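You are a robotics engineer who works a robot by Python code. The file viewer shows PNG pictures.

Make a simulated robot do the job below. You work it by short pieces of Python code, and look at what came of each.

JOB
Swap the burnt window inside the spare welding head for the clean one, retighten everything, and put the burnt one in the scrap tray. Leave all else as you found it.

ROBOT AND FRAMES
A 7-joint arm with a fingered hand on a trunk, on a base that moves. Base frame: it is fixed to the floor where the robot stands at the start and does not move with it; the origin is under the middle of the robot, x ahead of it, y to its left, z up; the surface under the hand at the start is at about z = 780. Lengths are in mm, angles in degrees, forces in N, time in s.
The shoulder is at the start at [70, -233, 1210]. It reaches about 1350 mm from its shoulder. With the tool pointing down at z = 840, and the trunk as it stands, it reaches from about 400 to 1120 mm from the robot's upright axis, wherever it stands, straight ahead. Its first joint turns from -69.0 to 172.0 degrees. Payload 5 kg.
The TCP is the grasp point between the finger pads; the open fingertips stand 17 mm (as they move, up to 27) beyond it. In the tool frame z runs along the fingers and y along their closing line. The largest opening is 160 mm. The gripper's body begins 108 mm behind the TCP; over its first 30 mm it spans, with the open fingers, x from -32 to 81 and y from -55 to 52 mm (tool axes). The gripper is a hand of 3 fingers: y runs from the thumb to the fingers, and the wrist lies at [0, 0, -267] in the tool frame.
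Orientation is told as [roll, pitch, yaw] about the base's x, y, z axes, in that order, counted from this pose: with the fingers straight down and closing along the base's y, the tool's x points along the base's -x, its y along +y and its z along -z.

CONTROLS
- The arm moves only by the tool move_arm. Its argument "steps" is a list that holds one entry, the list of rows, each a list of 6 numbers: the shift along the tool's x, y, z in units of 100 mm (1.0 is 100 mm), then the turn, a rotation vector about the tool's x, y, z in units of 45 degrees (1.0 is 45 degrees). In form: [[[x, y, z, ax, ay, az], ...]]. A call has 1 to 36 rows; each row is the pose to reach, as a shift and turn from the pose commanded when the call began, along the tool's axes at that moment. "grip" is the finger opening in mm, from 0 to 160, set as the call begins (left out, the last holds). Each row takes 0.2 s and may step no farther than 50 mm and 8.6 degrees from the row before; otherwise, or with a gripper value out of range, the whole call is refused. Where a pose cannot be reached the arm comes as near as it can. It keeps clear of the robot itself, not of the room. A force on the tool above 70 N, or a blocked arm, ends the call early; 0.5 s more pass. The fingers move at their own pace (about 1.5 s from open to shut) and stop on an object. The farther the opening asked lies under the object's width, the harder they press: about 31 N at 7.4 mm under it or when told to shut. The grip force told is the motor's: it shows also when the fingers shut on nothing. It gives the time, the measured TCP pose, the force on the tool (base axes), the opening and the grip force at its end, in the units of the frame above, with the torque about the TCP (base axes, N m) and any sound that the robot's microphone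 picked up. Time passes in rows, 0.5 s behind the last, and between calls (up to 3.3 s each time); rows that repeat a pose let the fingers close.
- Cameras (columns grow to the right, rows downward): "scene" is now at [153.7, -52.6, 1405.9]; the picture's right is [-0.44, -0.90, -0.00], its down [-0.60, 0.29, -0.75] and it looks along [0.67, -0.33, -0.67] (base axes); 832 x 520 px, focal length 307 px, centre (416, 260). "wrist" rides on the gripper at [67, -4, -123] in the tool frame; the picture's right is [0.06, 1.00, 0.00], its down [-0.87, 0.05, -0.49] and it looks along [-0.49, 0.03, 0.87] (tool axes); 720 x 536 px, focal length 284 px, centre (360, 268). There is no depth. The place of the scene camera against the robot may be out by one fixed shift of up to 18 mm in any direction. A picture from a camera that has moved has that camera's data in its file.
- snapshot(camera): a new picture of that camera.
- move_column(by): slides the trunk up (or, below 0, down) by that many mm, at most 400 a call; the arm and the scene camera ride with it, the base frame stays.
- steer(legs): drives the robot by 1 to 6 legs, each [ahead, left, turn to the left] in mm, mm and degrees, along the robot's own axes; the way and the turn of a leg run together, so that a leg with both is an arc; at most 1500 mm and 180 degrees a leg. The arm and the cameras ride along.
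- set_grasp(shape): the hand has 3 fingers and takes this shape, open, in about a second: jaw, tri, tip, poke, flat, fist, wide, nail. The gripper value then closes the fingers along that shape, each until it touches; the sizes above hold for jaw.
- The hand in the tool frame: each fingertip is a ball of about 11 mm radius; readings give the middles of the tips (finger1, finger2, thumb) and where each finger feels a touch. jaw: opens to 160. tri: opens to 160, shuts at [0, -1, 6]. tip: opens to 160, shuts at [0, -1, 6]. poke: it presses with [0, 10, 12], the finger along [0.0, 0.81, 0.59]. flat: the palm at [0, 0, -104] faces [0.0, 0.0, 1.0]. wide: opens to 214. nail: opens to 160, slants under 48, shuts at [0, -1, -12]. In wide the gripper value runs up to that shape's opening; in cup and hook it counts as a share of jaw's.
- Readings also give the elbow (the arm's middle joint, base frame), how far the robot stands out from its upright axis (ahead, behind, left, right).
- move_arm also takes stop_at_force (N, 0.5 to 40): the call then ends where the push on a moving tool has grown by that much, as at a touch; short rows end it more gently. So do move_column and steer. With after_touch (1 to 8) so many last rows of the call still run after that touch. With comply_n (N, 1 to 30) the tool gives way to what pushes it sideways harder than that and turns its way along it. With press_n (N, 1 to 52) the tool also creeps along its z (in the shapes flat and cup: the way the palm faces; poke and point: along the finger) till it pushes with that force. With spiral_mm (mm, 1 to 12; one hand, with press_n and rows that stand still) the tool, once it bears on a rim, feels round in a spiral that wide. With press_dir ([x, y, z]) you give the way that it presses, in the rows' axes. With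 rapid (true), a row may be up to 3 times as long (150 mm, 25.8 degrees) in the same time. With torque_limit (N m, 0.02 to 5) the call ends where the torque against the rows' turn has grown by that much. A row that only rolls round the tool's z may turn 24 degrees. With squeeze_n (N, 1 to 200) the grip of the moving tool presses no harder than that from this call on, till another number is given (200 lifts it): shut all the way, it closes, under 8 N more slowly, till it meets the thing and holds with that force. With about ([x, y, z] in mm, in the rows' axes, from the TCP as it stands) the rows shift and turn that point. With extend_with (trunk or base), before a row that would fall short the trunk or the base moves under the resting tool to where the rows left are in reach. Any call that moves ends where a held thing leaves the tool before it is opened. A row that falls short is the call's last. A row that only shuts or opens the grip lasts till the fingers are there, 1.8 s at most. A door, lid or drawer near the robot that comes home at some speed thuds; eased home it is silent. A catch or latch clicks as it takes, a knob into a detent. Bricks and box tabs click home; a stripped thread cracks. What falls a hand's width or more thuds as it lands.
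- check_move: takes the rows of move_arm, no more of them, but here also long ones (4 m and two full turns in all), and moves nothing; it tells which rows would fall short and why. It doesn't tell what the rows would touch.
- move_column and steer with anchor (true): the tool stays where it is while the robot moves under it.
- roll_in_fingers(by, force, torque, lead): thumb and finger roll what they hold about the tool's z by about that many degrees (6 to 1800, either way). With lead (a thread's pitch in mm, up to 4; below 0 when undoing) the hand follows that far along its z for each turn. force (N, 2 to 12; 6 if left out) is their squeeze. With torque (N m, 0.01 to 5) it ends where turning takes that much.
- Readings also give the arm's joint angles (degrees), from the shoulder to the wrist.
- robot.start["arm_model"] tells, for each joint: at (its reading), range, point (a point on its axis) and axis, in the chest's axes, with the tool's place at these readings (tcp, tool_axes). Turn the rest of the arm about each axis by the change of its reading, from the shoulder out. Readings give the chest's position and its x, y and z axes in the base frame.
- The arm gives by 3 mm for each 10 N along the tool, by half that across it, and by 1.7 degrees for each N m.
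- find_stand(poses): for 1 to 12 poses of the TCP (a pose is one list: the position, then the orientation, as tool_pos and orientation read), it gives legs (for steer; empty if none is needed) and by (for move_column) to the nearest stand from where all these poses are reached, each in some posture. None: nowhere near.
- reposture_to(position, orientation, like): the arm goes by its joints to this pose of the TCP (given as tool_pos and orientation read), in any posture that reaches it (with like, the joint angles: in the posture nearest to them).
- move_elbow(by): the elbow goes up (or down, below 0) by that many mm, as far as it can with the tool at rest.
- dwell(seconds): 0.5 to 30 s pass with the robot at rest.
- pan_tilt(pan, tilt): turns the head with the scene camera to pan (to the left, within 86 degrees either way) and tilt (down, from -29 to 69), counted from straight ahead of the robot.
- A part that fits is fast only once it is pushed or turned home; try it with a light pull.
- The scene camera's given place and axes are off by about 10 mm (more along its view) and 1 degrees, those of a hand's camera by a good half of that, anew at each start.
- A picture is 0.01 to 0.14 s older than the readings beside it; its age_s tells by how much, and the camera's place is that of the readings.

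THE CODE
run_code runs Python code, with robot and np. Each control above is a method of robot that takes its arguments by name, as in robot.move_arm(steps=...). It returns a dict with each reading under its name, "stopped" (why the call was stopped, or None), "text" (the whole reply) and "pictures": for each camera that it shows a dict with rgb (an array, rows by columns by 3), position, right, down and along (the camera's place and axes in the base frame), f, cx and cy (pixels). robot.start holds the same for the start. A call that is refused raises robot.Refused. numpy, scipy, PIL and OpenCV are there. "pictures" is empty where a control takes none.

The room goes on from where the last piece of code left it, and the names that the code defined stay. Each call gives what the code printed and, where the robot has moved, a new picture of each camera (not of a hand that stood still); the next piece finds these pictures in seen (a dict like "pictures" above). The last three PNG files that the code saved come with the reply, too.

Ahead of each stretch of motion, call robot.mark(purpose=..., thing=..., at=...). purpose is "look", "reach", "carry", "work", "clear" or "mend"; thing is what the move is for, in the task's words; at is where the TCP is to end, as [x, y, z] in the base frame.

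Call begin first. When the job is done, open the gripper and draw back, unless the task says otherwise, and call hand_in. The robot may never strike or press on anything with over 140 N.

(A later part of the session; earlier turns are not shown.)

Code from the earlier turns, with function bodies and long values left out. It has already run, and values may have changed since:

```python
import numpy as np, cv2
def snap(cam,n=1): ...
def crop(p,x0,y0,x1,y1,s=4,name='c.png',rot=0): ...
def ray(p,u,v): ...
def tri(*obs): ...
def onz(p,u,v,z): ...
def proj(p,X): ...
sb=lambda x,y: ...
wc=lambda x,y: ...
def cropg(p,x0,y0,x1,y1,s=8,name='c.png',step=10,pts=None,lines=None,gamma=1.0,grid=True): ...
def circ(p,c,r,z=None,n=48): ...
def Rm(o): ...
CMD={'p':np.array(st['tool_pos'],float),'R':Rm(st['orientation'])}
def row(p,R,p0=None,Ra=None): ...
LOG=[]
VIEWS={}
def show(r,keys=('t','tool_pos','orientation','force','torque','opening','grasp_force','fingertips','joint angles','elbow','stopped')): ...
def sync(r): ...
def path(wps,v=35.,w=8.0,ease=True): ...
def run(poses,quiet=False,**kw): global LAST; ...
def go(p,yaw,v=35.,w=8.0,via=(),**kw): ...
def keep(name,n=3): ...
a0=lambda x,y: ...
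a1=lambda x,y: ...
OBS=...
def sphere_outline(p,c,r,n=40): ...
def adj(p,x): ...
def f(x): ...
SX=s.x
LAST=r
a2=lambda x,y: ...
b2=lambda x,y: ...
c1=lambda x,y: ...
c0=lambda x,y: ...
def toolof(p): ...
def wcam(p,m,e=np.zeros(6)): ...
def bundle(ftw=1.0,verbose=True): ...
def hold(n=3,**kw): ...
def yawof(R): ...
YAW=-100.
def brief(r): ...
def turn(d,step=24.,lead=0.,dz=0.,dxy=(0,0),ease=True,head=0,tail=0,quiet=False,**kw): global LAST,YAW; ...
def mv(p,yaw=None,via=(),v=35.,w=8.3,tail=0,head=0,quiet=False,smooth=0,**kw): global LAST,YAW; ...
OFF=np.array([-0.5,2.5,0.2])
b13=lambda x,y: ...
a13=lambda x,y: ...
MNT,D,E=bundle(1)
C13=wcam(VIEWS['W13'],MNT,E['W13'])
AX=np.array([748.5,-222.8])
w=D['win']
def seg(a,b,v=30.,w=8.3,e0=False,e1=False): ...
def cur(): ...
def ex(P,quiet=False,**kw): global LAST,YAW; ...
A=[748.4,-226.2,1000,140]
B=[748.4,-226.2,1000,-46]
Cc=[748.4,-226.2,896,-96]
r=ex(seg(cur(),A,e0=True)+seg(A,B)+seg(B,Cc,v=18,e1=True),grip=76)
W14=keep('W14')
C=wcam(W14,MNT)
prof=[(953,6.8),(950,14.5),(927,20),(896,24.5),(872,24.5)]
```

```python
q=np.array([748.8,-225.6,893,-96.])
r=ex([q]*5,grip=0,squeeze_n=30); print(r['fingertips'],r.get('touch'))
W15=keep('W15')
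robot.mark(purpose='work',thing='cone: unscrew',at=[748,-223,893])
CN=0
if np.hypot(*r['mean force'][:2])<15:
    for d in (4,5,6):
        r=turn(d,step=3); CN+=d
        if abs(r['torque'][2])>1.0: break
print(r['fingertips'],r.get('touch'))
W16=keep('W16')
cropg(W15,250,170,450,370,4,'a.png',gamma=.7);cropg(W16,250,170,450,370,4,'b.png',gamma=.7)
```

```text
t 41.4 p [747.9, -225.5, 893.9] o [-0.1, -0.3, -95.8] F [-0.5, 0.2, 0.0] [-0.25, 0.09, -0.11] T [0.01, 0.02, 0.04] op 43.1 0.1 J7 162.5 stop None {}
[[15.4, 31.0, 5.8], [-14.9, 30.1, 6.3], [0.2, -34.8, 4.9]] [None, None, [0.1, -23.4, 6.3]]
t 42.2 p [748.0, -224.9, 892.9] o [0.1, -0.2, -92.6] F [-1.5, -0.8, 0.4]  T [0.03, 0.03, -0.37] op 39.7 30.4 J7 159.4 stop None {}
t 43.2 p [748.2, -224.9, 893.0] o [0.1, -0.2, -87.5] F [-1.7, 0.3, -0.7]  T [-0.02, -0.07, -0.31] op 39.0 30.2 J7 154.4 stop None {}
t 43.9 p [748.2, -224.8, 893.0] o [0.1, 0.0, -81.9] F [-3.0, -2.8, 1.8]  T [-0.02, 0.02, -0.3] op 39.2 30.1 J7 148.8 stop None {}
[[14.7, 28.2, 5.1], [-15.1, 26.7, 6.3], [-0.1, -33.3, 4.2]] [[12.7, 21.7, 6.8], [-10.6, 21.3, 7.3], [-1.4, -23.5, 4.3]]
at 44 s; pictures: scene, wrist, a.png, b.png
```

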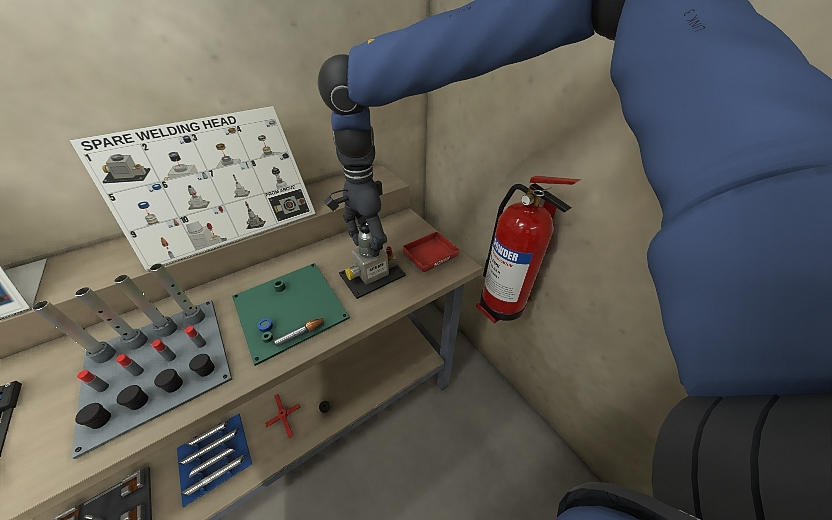

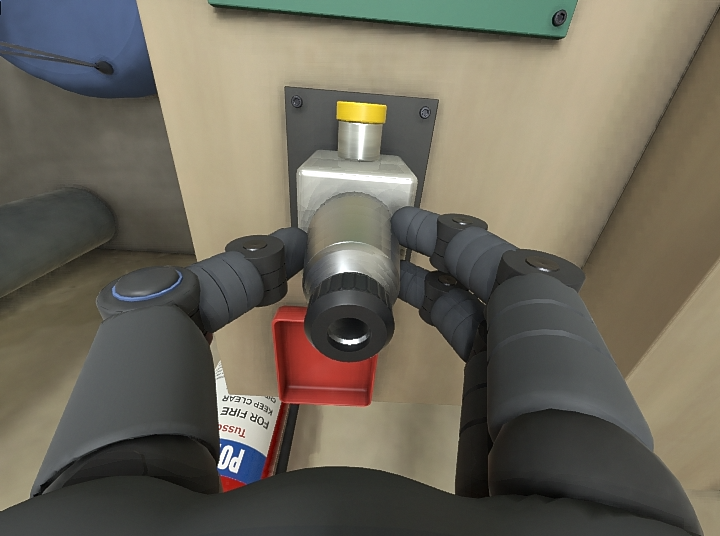

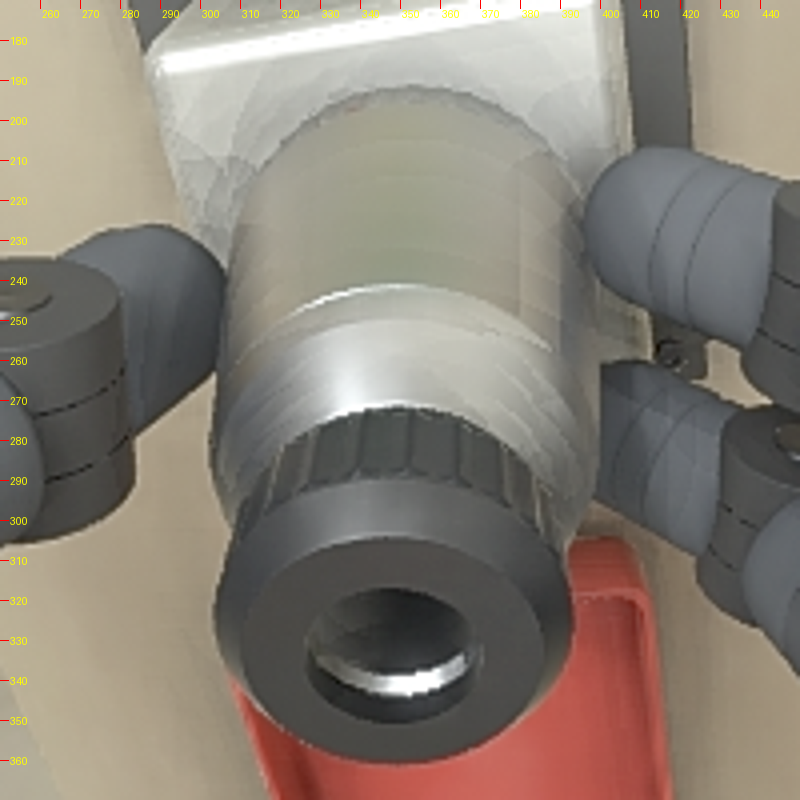

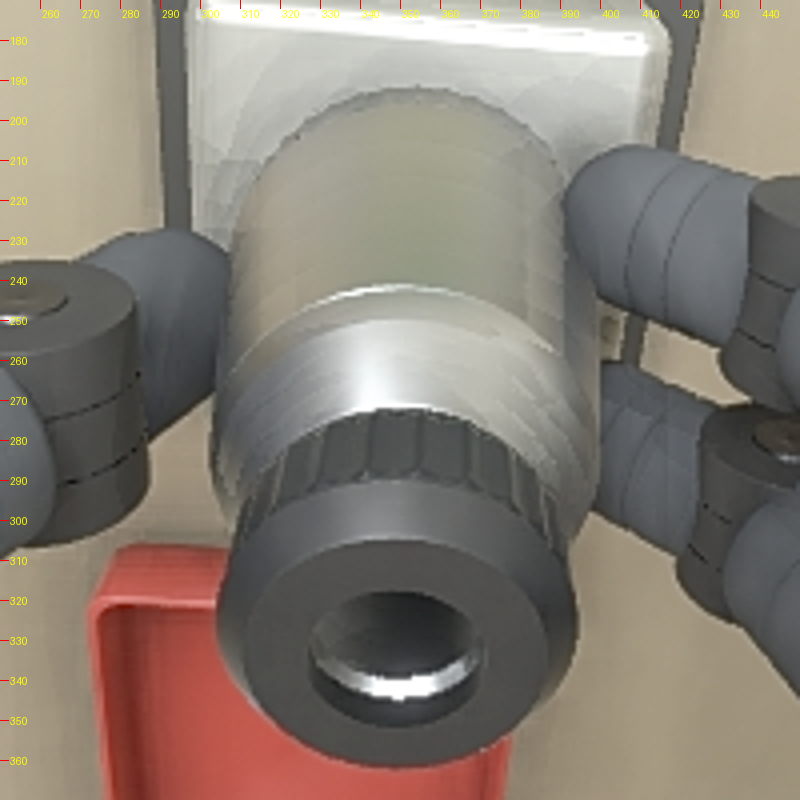

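```python
r=turn(20,step=8,lead=1.5,dxy=(-0.2,-0.2)); CN+=20
r=turn(145,step=23.5,lead=1.5,tail=2); CN+=145
W17=keep('W17')
if abs(r['mean force'][2])<10 and np.hypot(*r['mean force'][:2])<15 and abs(r['torque'][2])<.3:
    r=turn(150,step=23.5,lead=1.5,dz=1.0,tail=3); CN+=150
W18=keep('W18'); print(CN,YAW,CMD['p'],toolof(W16)[0],toolof(W17)[0],toolof(W18)[0])
cropg(W17,250,170,450,370,4,'a.png',gamma=.7);cropg(W18,250,170,450,370,4,'b.png',gamma=.7)
```

```text
t 45.1 p [748.3, -224.8, 893.2] o [0.0, -0.4, -60.9] F [0.0, 2.4, 0.3]  T [0.07, -0.07, -0.04] op 38.8 30.2 J7 128.4 stop None {}
t 47.2 p [747.6, -223.5, 894.7] o [0.3, 0.1, 84.2] F [-0.1, 2.1, 1.9] [-1.79, 3.57, 1.76] T [0.05, 0.03, 0.01] op 39.1 29.8 J7 -14.5 stop None {}
t 49.4 p [748.5, -225.1, 895.0] o [0.3, -0.2, -125.9] F [-0.3, 0.4, -1.4] [-0.22, 1.32, -1.81] T [0.01, 0.02, -0.01] op 39.1 30.2 J7 -163.4 stop None {}
330 234.0 [ 748.6  -225.8   895.31] [ 747.71 -223.75  894.81] [ 749.16 -221.07  895.21] [ 747.4  -224.5   895.86]
at 49 s; pictures: scene, wrist, a.png, b.png
```

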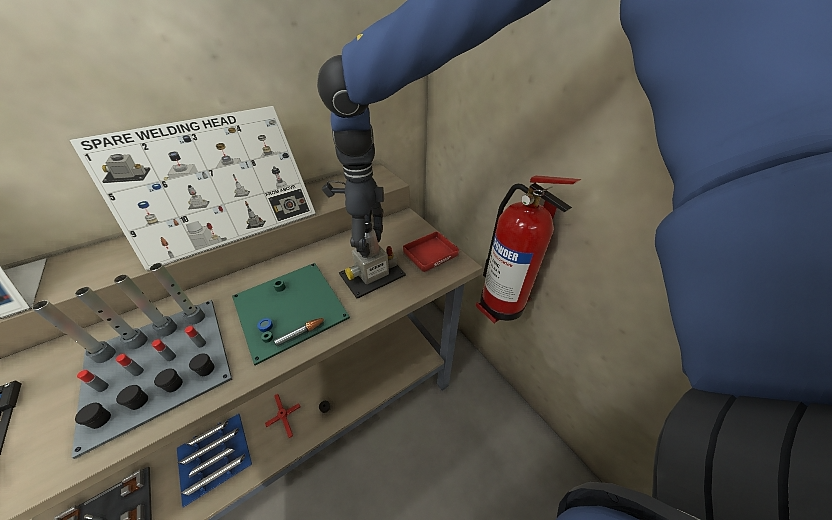

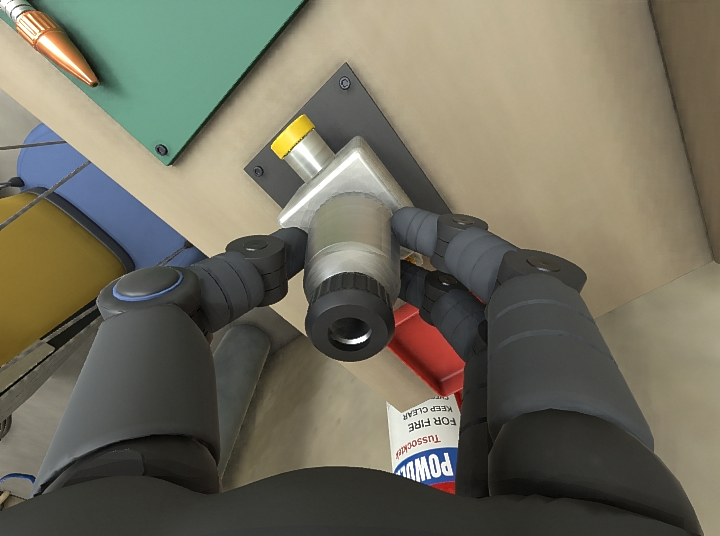

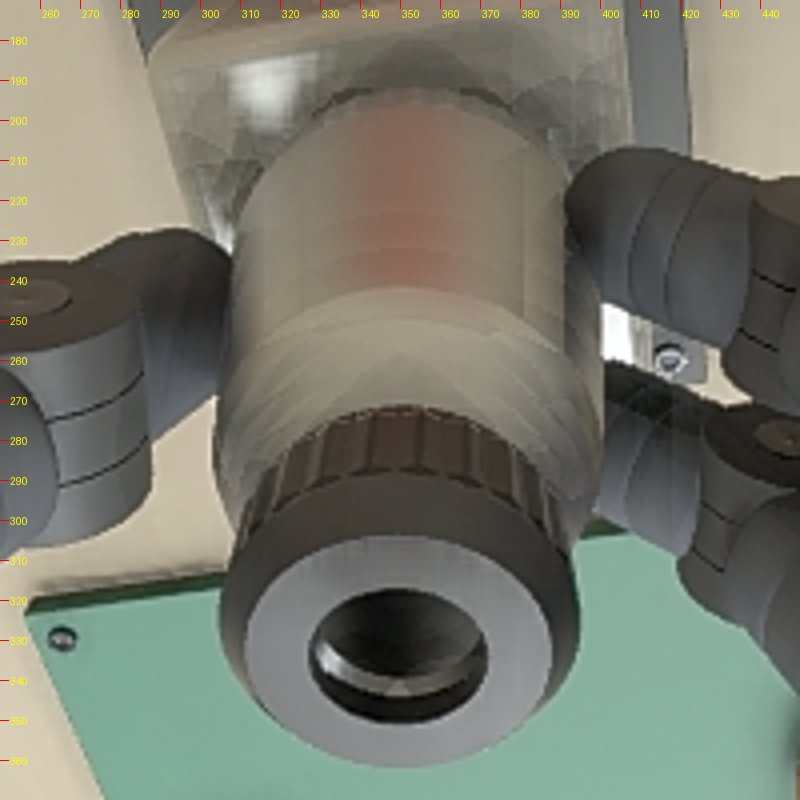

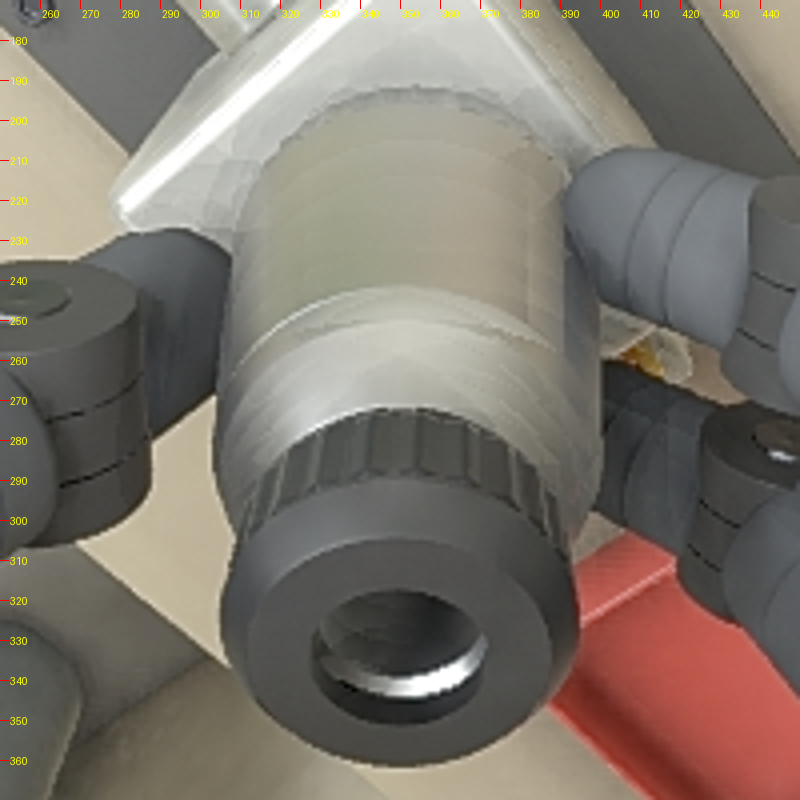

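```python
r=turn(-330,step=23.5,head=1,dz=894.3-CMD['p'][2],grip=58)
r=hold(2,grip=0,squeeze_n=25,quiet=True); brief(r); print(r['fingertips'],r.get('touch'))
W19=keep('W19')
r=turn(180,step=23.5,lead=1.5,dz=1.0,tail=3); CN+=180
W20=keep('W20')
if abs(r['mean force'][2])<10 and np.hypot(*r['mean force'][:2])<15 and abs(r['torque'][2])<.3:
    r=turn(150,step=23.5,lead=1.5,dz=1.5,tail=3); CN+=150
W21=keep('W21'); print(CN,YAW,CMD['p'],toolof(W19)[0],toolof(W20)[0],toolof(W21)[0])
cropg(W20,250,170,450,370,4,'a.png',gamma=.7);cropg(W21,250,170,450,370,4,'b.png',gamma=.7)
```

```text
t 54.3 p [748.1, -224.1, 894.7] o [0.0, -0.3, -96.2] F [0.0, 0.2, -0.2]  T [0.01, -0.02, 0.04] op 58.5 0.1 J7 162.0 stop None {}
t 55.8 p [747.5, -223.8, 894.6] o [0.0, -0.2, -96.0] F [-2.5, 0.0, 0.2] [-0.63, 0.31, -0.01] T [0.0, 0.01, -0.02] op 40.1 25.2 J7 161.9 stop None {}
[[15.2, 27.5, 6.1], [-14.9, 29.0, 6.7], [0.0, -32.3, 3.1]] [[12.7, 22.0, 6.5], [-10.8, 22.1, 6.8], [-0.4, -22.5, 4.9]]
t 58.5 p [749.4, -224.6, 896.1] o [0.0, 0.3, 84.1] F [-0.9, 1.6, -1.4] [0.22, 2.51, -1.59] T [0.01, 0.1, -0.02] op 39.5 25.2 J7 -15.7 stop None {}
t 60.8 p [748.4, -224.3, 897.2] o [0.0, 0.0, -125.8] F [-0.9, 5.9, -7.7] [-1.36, 5.11, -6.54] T [-0.02, -0.04, 0.0] op 38.8 24.5 J7 -164.1 stop None {}
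660 234.0 [ 748.6  -225.8   898.17] [ 748.15 -223.12  896.31] [ 749.12 -222.19  895.65] [ 748.25 -222.89  897.23]
at 61 s; pictures: scene, wrist, a.png, b.png
```

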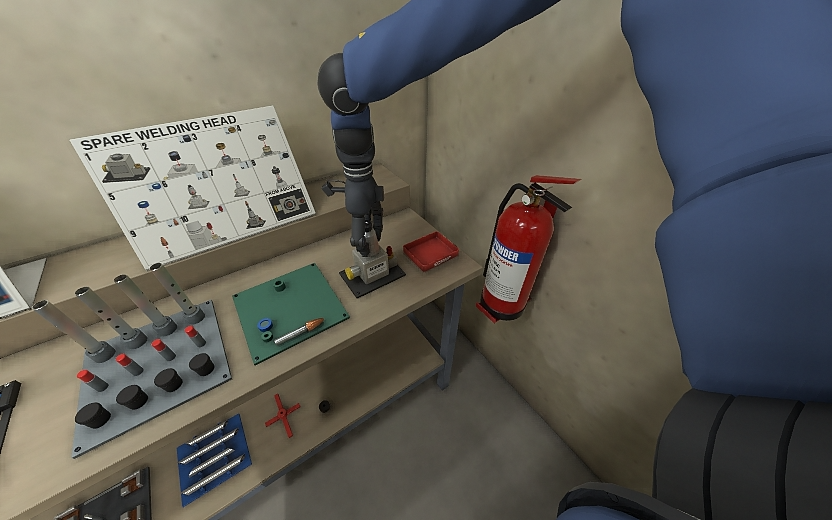

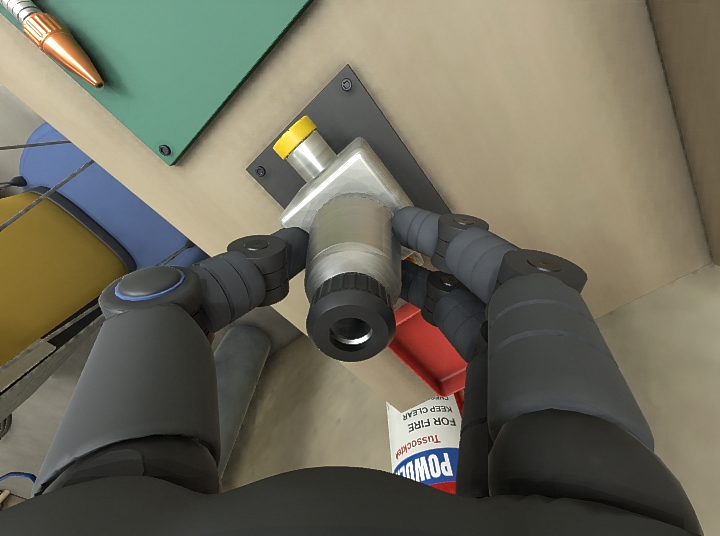

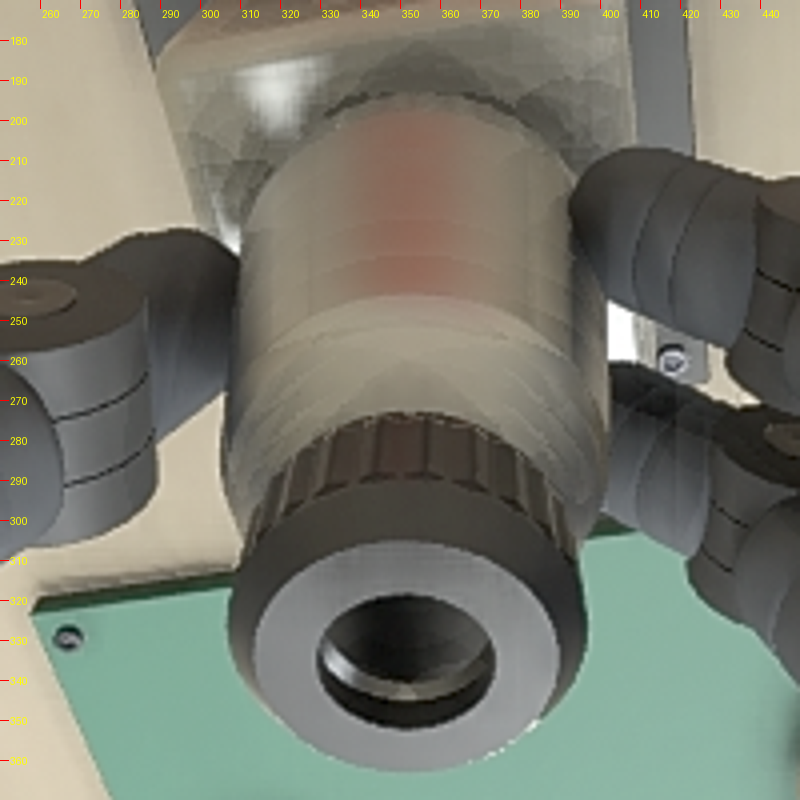

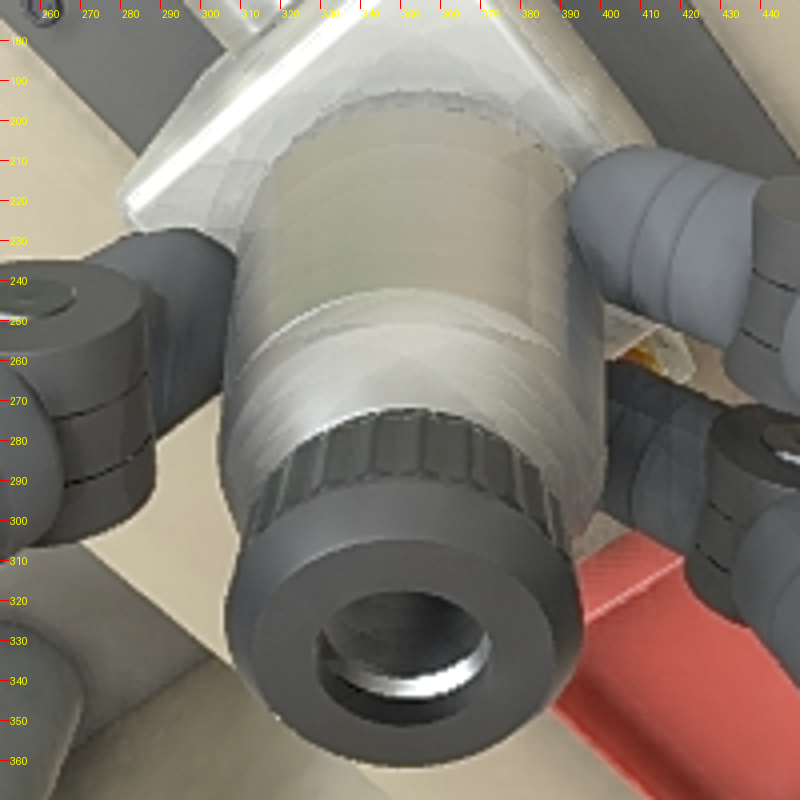

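```python
r=turn(-330,step=23.5,head=1,dz=895.7-CMD['p'][2],dxy=(-0.2,0.4),grip=58)
r=hold(2,grip=0,squeeze_n=25,quiet=True); brief(r); print(r['fingertips'],r.get('touch'))
W22=keep('W22')
r=turn(165,step=23.5,lead=1.5,dz=2.0,tail=3); CN+=165
W23=keep('W23')
print(CN,YAW,CMD['p'],toolof(W22)[0],toolof(W23)[0])
cropg(W23,250,170,450,370,4,'a.png',gamma=.7)
```

```text
t 66.9 p [748.3, -224.5, 896.8] o [-0.2, -0.3, -96.1] F [0.8, 0.6, 0.7]  T [0.0, 0.02, 0.04] op 57.7 0.1 J7 162.4 stop None {}
t 68.4 p [746.1, -224.4, 896.9] o [0.1, -0.3, -95.8] F [-1.5, -0.2, -0.6] [-0.66, 0.07, 0.3] T [0.06, -0.02, -0.04] op 39.4 24.9 J7 162.1 stop None {}
[[15.1, 28.8, 6.1], [-14.4, 27.9, 5.4], [-0.1, -31.8, 3.4]] [[11.6, 21.6, 7.9], [-10.7, 21.8, 7.2], [0.1, -23.3, 4.9]]
t 70.9 p [748.7, -225.0, 897.7] o [-0.1, 0.1, 69.0] F [1.8, -3.8, -4.7] [1.52, -1.61, -4.64] T [-0.02, -0.02, -0.02] op 39.4 25.1 J7 -0.6 stop None {}
825 69.0 [ 748.4  -225.4   898.39] [ 745.32 -223.21  896.44] [ 750.1  -224.27  896.32]
at 71 s; pictures: scene, wrist, a.png
```

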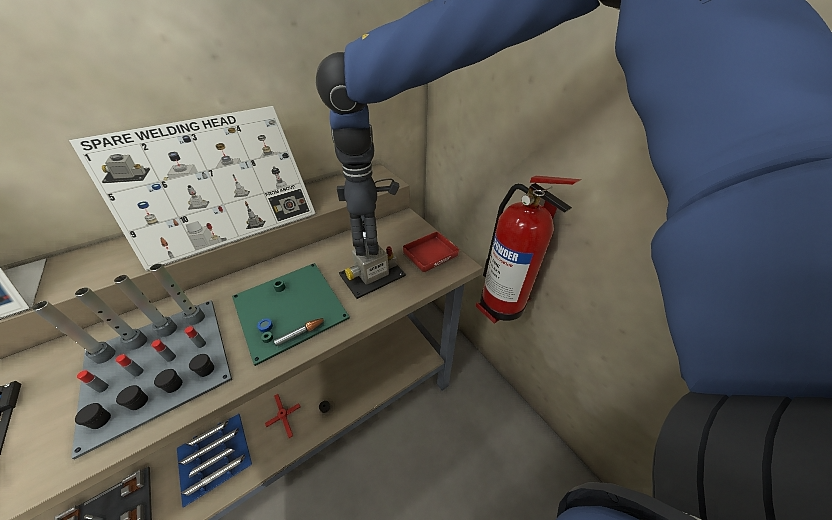

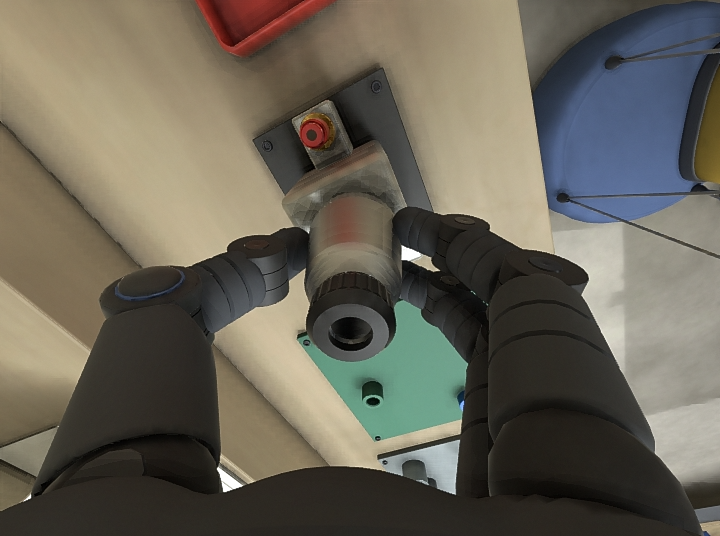

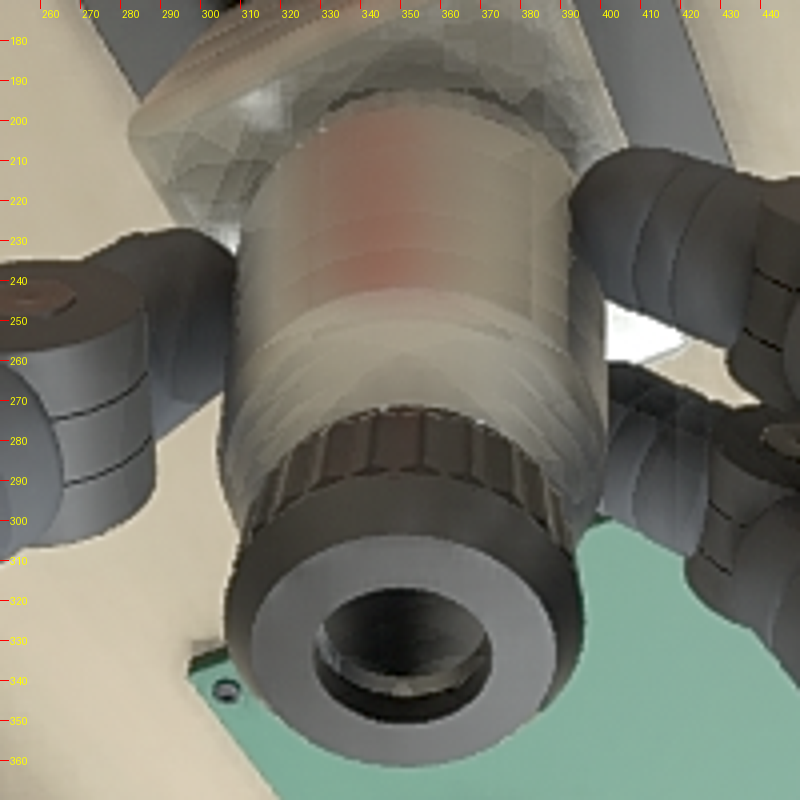

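```python
r=turn(165,step=23.5,lead=1.5,tail=3); CN+=165
W24=keep('W24')
print(CN,YAW,CMD['p'],toolof(W24)[0])
cropg(W24,250,170,450,370,4,'a.png',gamma=.7)
```

```text
t 73.4 p [746.6, -225.3, 898.9] o [0.0, -0.1, -126.1] F [-2.0, 0.4, -2.5] [-2.38, 0.57, -2.34] T [-0.03, 0.03, 0.03] op 39.4 24.9 J7 -162.2 stop None {}
990 234.0 [ 748.4  -225.4   899.08] [ 746.79 -222.95  898.47]
at 73 s; pictures: scene, wrist, a.png
```

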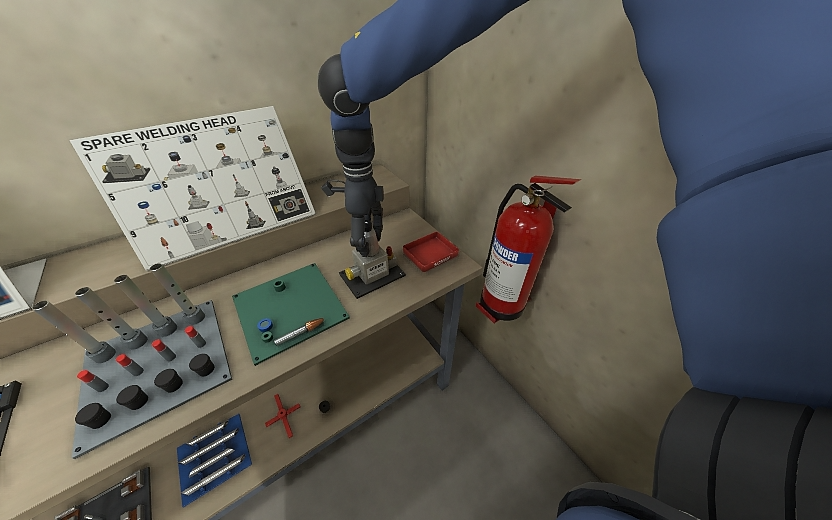

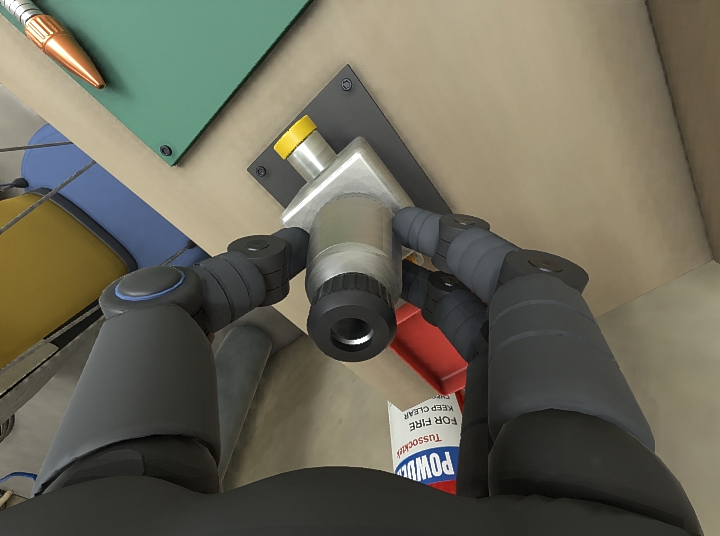

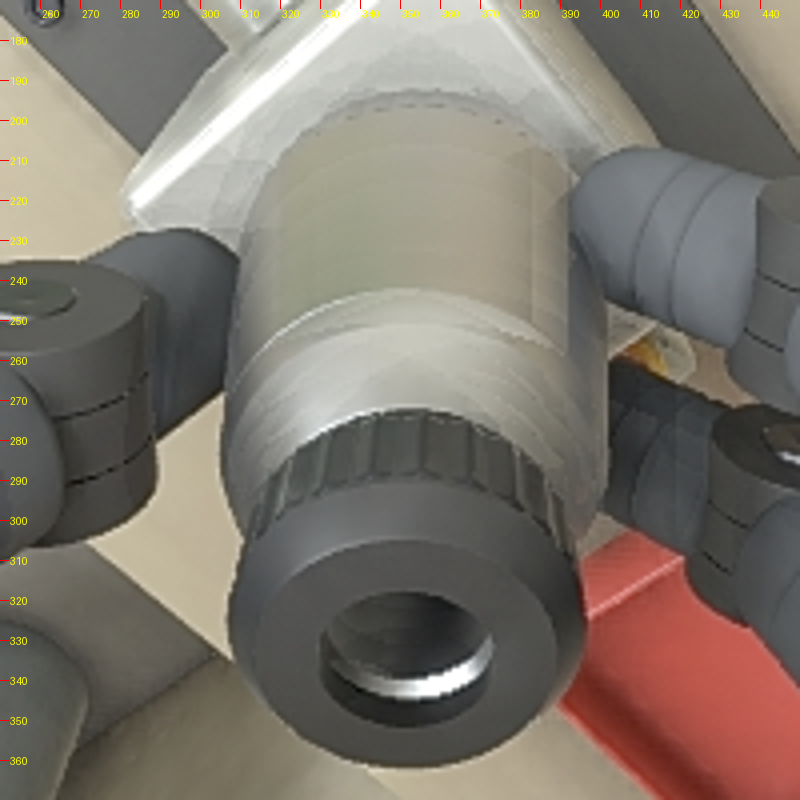

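```python
r=turn(0,dz=2.5,tail=3)
W25=keep('W25'); print(toolof(W25)[0])
```

```text
t 74.3 p [746.6, -225.3, 899.3] o [0.1, -0.1, -126.0] F [-2.6, 0.5, -9.1] [-2.7, -0.29, -8.25] T [0.05, 0.06, 0.0] op 39.3 25.1 J7 -162.6 stop None {}
[ 746.18 -222.31  897.5 ]
at 74 s; pictures: scene, wrist
```

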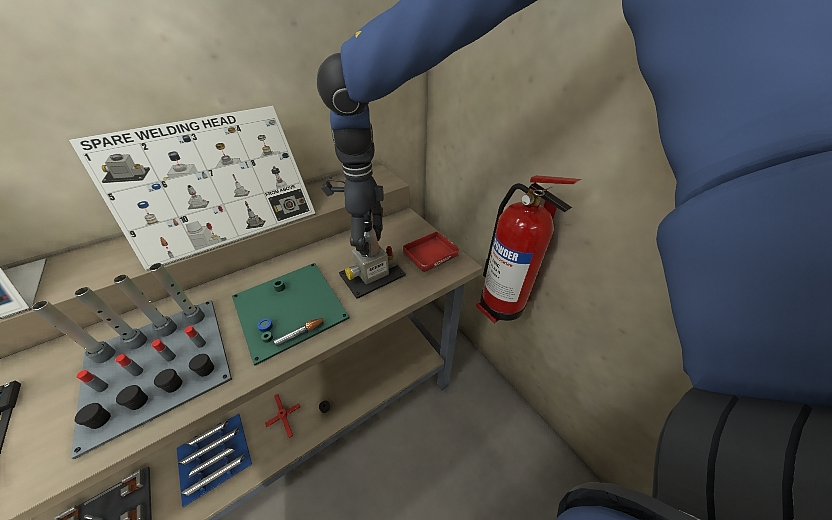

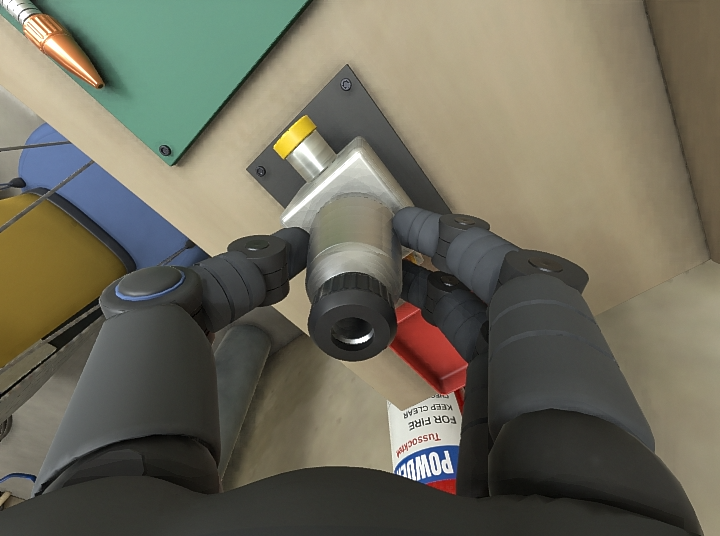

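```python
r=turn(-330,step=23.5,head=1,dz=898.0-CMD['p'][2],grip=58)
r=hold(2,grip=0,squeeze_n=25,quiet=True); brief(r); print(r['fingertips'],r.get('touch'))
W26=keep('W26')
r=turn(165,step=23.5,lead=2.0,dz=2.5,tail=3); CN+=165
W27=keep('W27')
print(CN,YAW,CMD['p'],toolof(W26)[0],toolof(W27)[0])
cropg(W27,250,170,450,370,4,'a.png',gamma=.7)
```

```text
t 79.6 p [748.0, -225.1, 899.5] o [0.1, 0.0, -96.2] F [-0.3, 0.3, -0.3]  T [0.02, -0.02, -0.02] op 58.0 0.1 J7 162.2 stop None {}
t 81.1 p [748.3, -225.2, 899.4] o [0.0, -0.2, -96.1] F [-0.7, -0.2, 0.5] [-0.04, -0.09, 0.37] T [0.03, -0.07, -0.02] op 40.9 24.7 J7 162.1 stop None {}
[[15.3, 28.0, 6.9], [-13.9, 28.3, 5.4], [0.0, -33.3, 3.8]] [[11.0, 21.0, 7.4], [-10.8, 20.9, 6.1], [0.4, -23.8, 5.6]]
t 83.7 p [747.7, -223.9, 901.6] o [-0.2, 0.2, 68.9] F [-0.7, 0.7, -2.2] [-0.03, 0.76, -1.82] T [-0.01, 0.04, -0.01] op 39.4 17.6 J7 -0.3 stop None {}
1155 69.0 [ 748.4  -225.4   901.42] [ 747.2  -223.96  898.5 ] [ 749.12 -223.06  901.28]
at 84 s; pictures: scene, wrist, a.png
```

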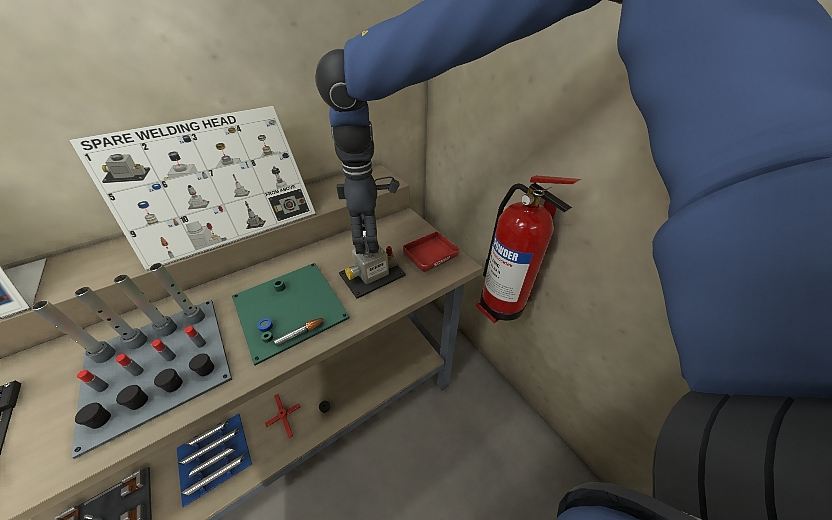

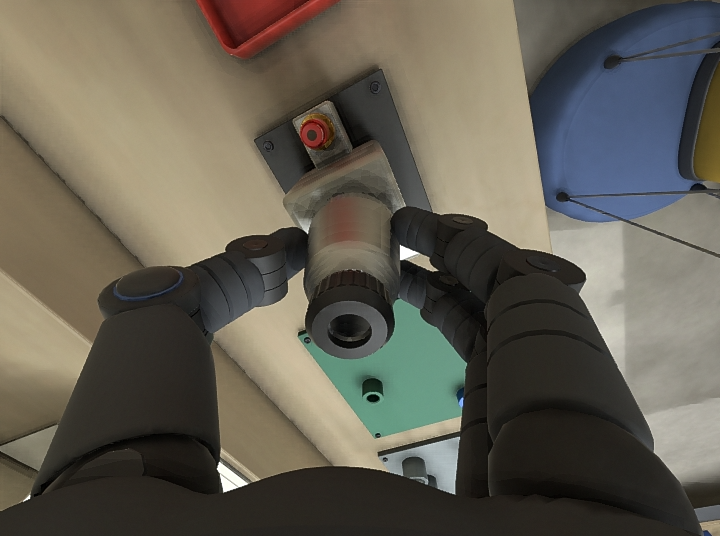

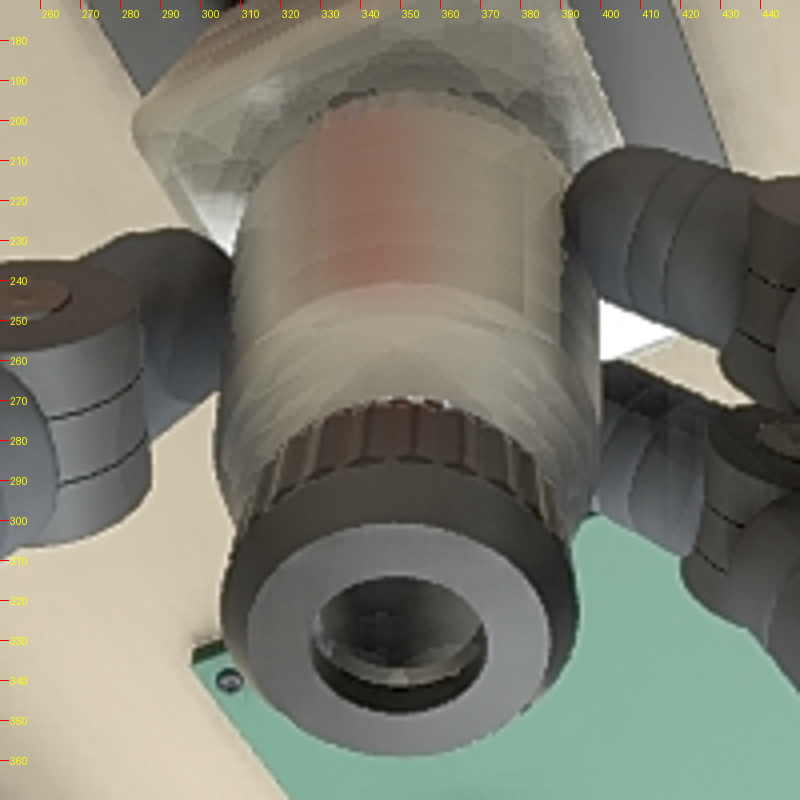

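```python
CONE_OFF=cur().copy()
robot.mark(purpose='carry',thing='cone to the mat',at=[812,-62,812])
c=cur()
r=ex(seg(c,c+[0,0,6,0],v=2)+seg(c+[0,0,6,0],c+[0,0,66,0],v=6),stop_at_force=5)
print(r['text'])
W28=keep('W28'); S4=adj(snap('scene',3),SX)
cropg(W28,250,120,450,370,4,'a.png',gamma=.6); cropg(S4,330,190,410,300,9,'b.png',gamma=.7)
```

```text
t 87.2 p [748.1, -224.9, 969.5] o [-0.2, 0.1, 68.8] F [-0.5, 1.3, -1.3]  T [0.01, 0.0, -0.04] op 39.4 25.0 J7 -1.3 stop None {}
t: 87.2
tool_pos: [748.1, -224.9, 969.5]
orientation: [-0.2, 0.1, 68.8]
force: [-0.5, 1.3, -1.3]
torque: [0.01, 0.0, -0.04]
opening: 39.4
grasp_force: 25.0
shape: tri
fingertips: [[15.3, 28.0, 6.9], [-13.9, 28.3, 5.4], [0.1, -32.0, 4.5]]
touch: [[11.4, 20.6, 7.1], [-11.6, 21.4, 7.4], [-0.4, -24.4, 4.6]]
joint angles: [123.8, 35.8, -124.8, 107.8, -69.2, 21.0, -1.3]
elbow: [474.7, -537.8, 1454.9]
joints allow a turn about the tool's z of: [170.0, -170.0]
trunk travel left (down, up): [-600.0, 340.0]
robot x, y, heading: [-2.8, -1.7, -0.1]
stands out: [831.0, 280.0, 280.0, 639.0]
chest position: [4.9, -4.6, 1209.7]
chest axes: [[1.0, 0.0, -0.0046], [0.0, 1.0, 0.0038], [0.0046, -0.0038, 1.0]]
head pan, tilt: [-26.0, 41.4]
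at 87 s; pictures: scene, wrist, a.png, b.png
```

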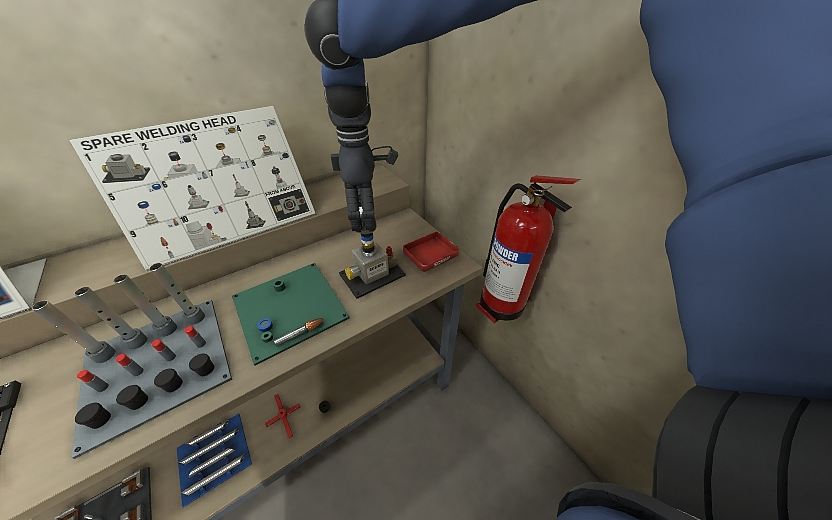

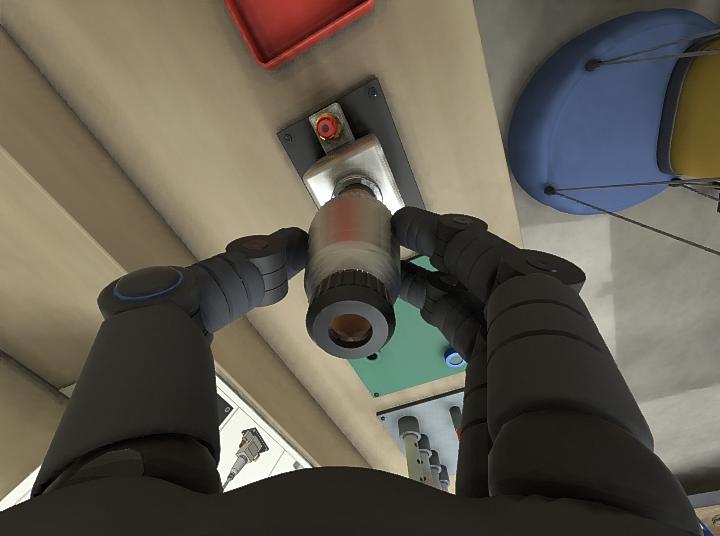

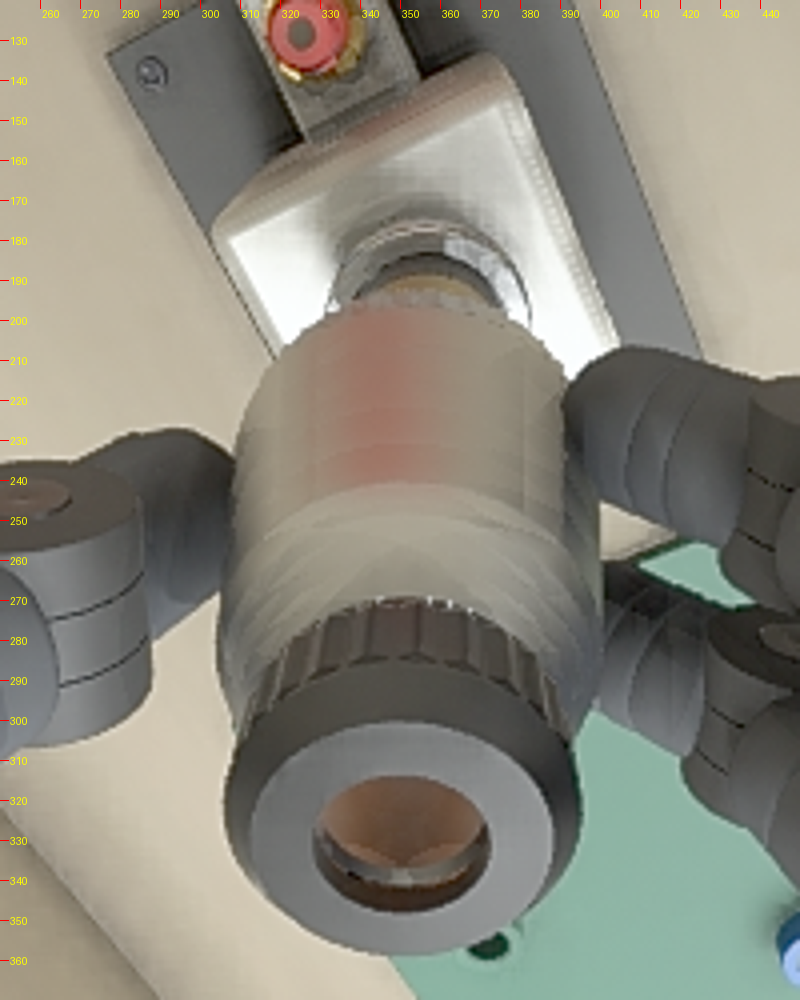

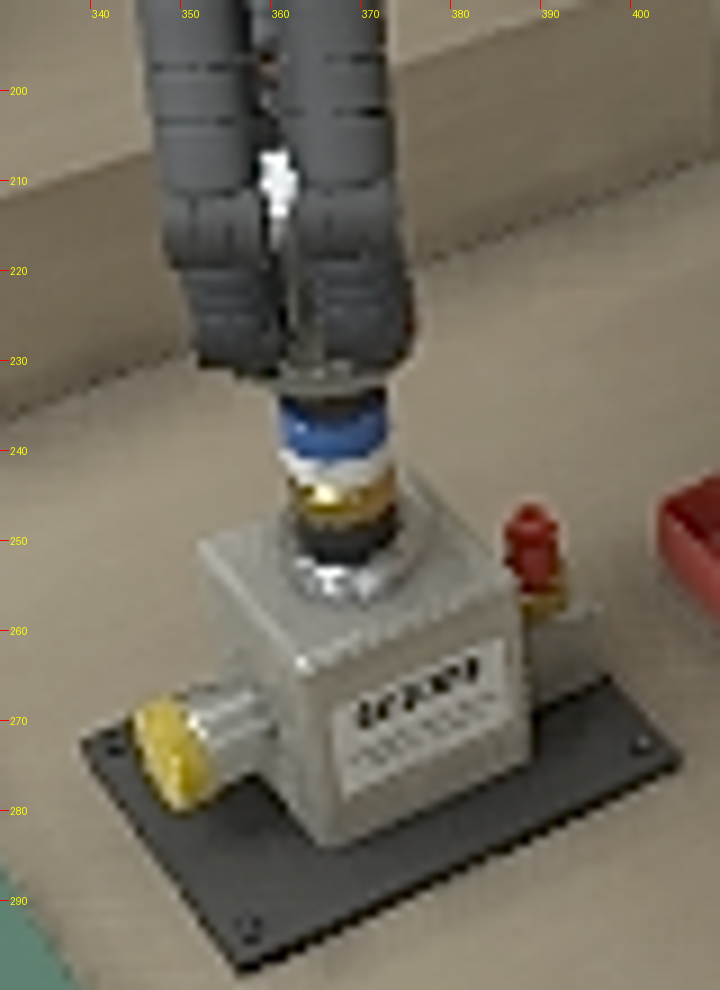

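```python
robot.mark(purpose='carry',thing='cone to the mat',at=[800,-56,812])
r=mv([800,-58,826],69,via=[([752,-213,980],69),([792,-90,955],69),([800,-58,890],69)],v=28,smooth=2)
W29=keep('W29')
c=cur()
r=ex(seg(c,c+[0,0,-6,0],v=3)+seg(c+[0,0,-6,0],c+[0,0,-22,0],v=1.0),stop_at_force=2.5)
print(r['text'])
W30=keep('W30'); S5=adj(snap('scene',3),SX)
cropg(W30,250,120,450,370,4,'a.png',gamma=.6); cropg(S5,260,210,410,320,8,'b.png',gamma=.7)
```

```text
t 90.1 p [799.2, -57.4, 827.3] o [-0.1, 0.2, 68.8] F [0.5, 0.2, -1.9]  T [0.01, 0.02, 0.0] op 39.4 24.9 J7 6.7 stop None {}
t 92.2 p [799.2, -58.5, 816.1] o [-0.1, 0.1, 68.8] F [0.4, -0.3, -0.6]  T [0.0, 0.0, -0.01] op 39.6 24.9 J7 6.5 stop stopped in row 8: the force on the tool changed by as much as was asked; the commanded pose now lies on the row's line, as far along as the tool got {}
t: 92.2
tool_pos: [799.2, -58.5, 816.1]
orientation: [-0.1, 0.1, 68.8]
force: [0.4, -0.3, -0.6]
torque: [0.0, 0.0, -0.01]
opening: 39.6
grasp_force: 24.9
shape: tri
fingertips: [[14.6, 26.3, 6.4], [-14.1, 27.0, 6.7], [-0.3, -33.0, 4.0]]
touch: [[11.8, 21.2, 6.8], [-11.0, 20.4, 6.6], [0.1, -23.9, 5.5]]
joint angles: [108.9, 18.8, -123.6, 95.6, -61.6, 14.7, 6.5]
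elbow: [588.7, -385.1, 1365.4]
joints allow a turn about the tool's z of: [170.0, -190.0]
trunk travel left (down, up): [-600.0, 340.0]
robot x, y, heading: [-2.8, -1.7, -0.1]
stands out: [883.0, 280.0, 280.0, 482.0]
chest position: [6.3, -2.9, 1210.4]
chest axes: [[1.0, 0.0, -0.0053], [0.0, 1.0, 0.0027], [0.0053, -0.0027, 1.0]]
head pan, tilt: [-26.0, 41.4]
stopped in row 8: the force on the tool changed by as much as was asked; the commanded pose now lies on the row's line, as far along as the tool got
at 92 s; pictures: scene, wrist, a.png, b.png
```

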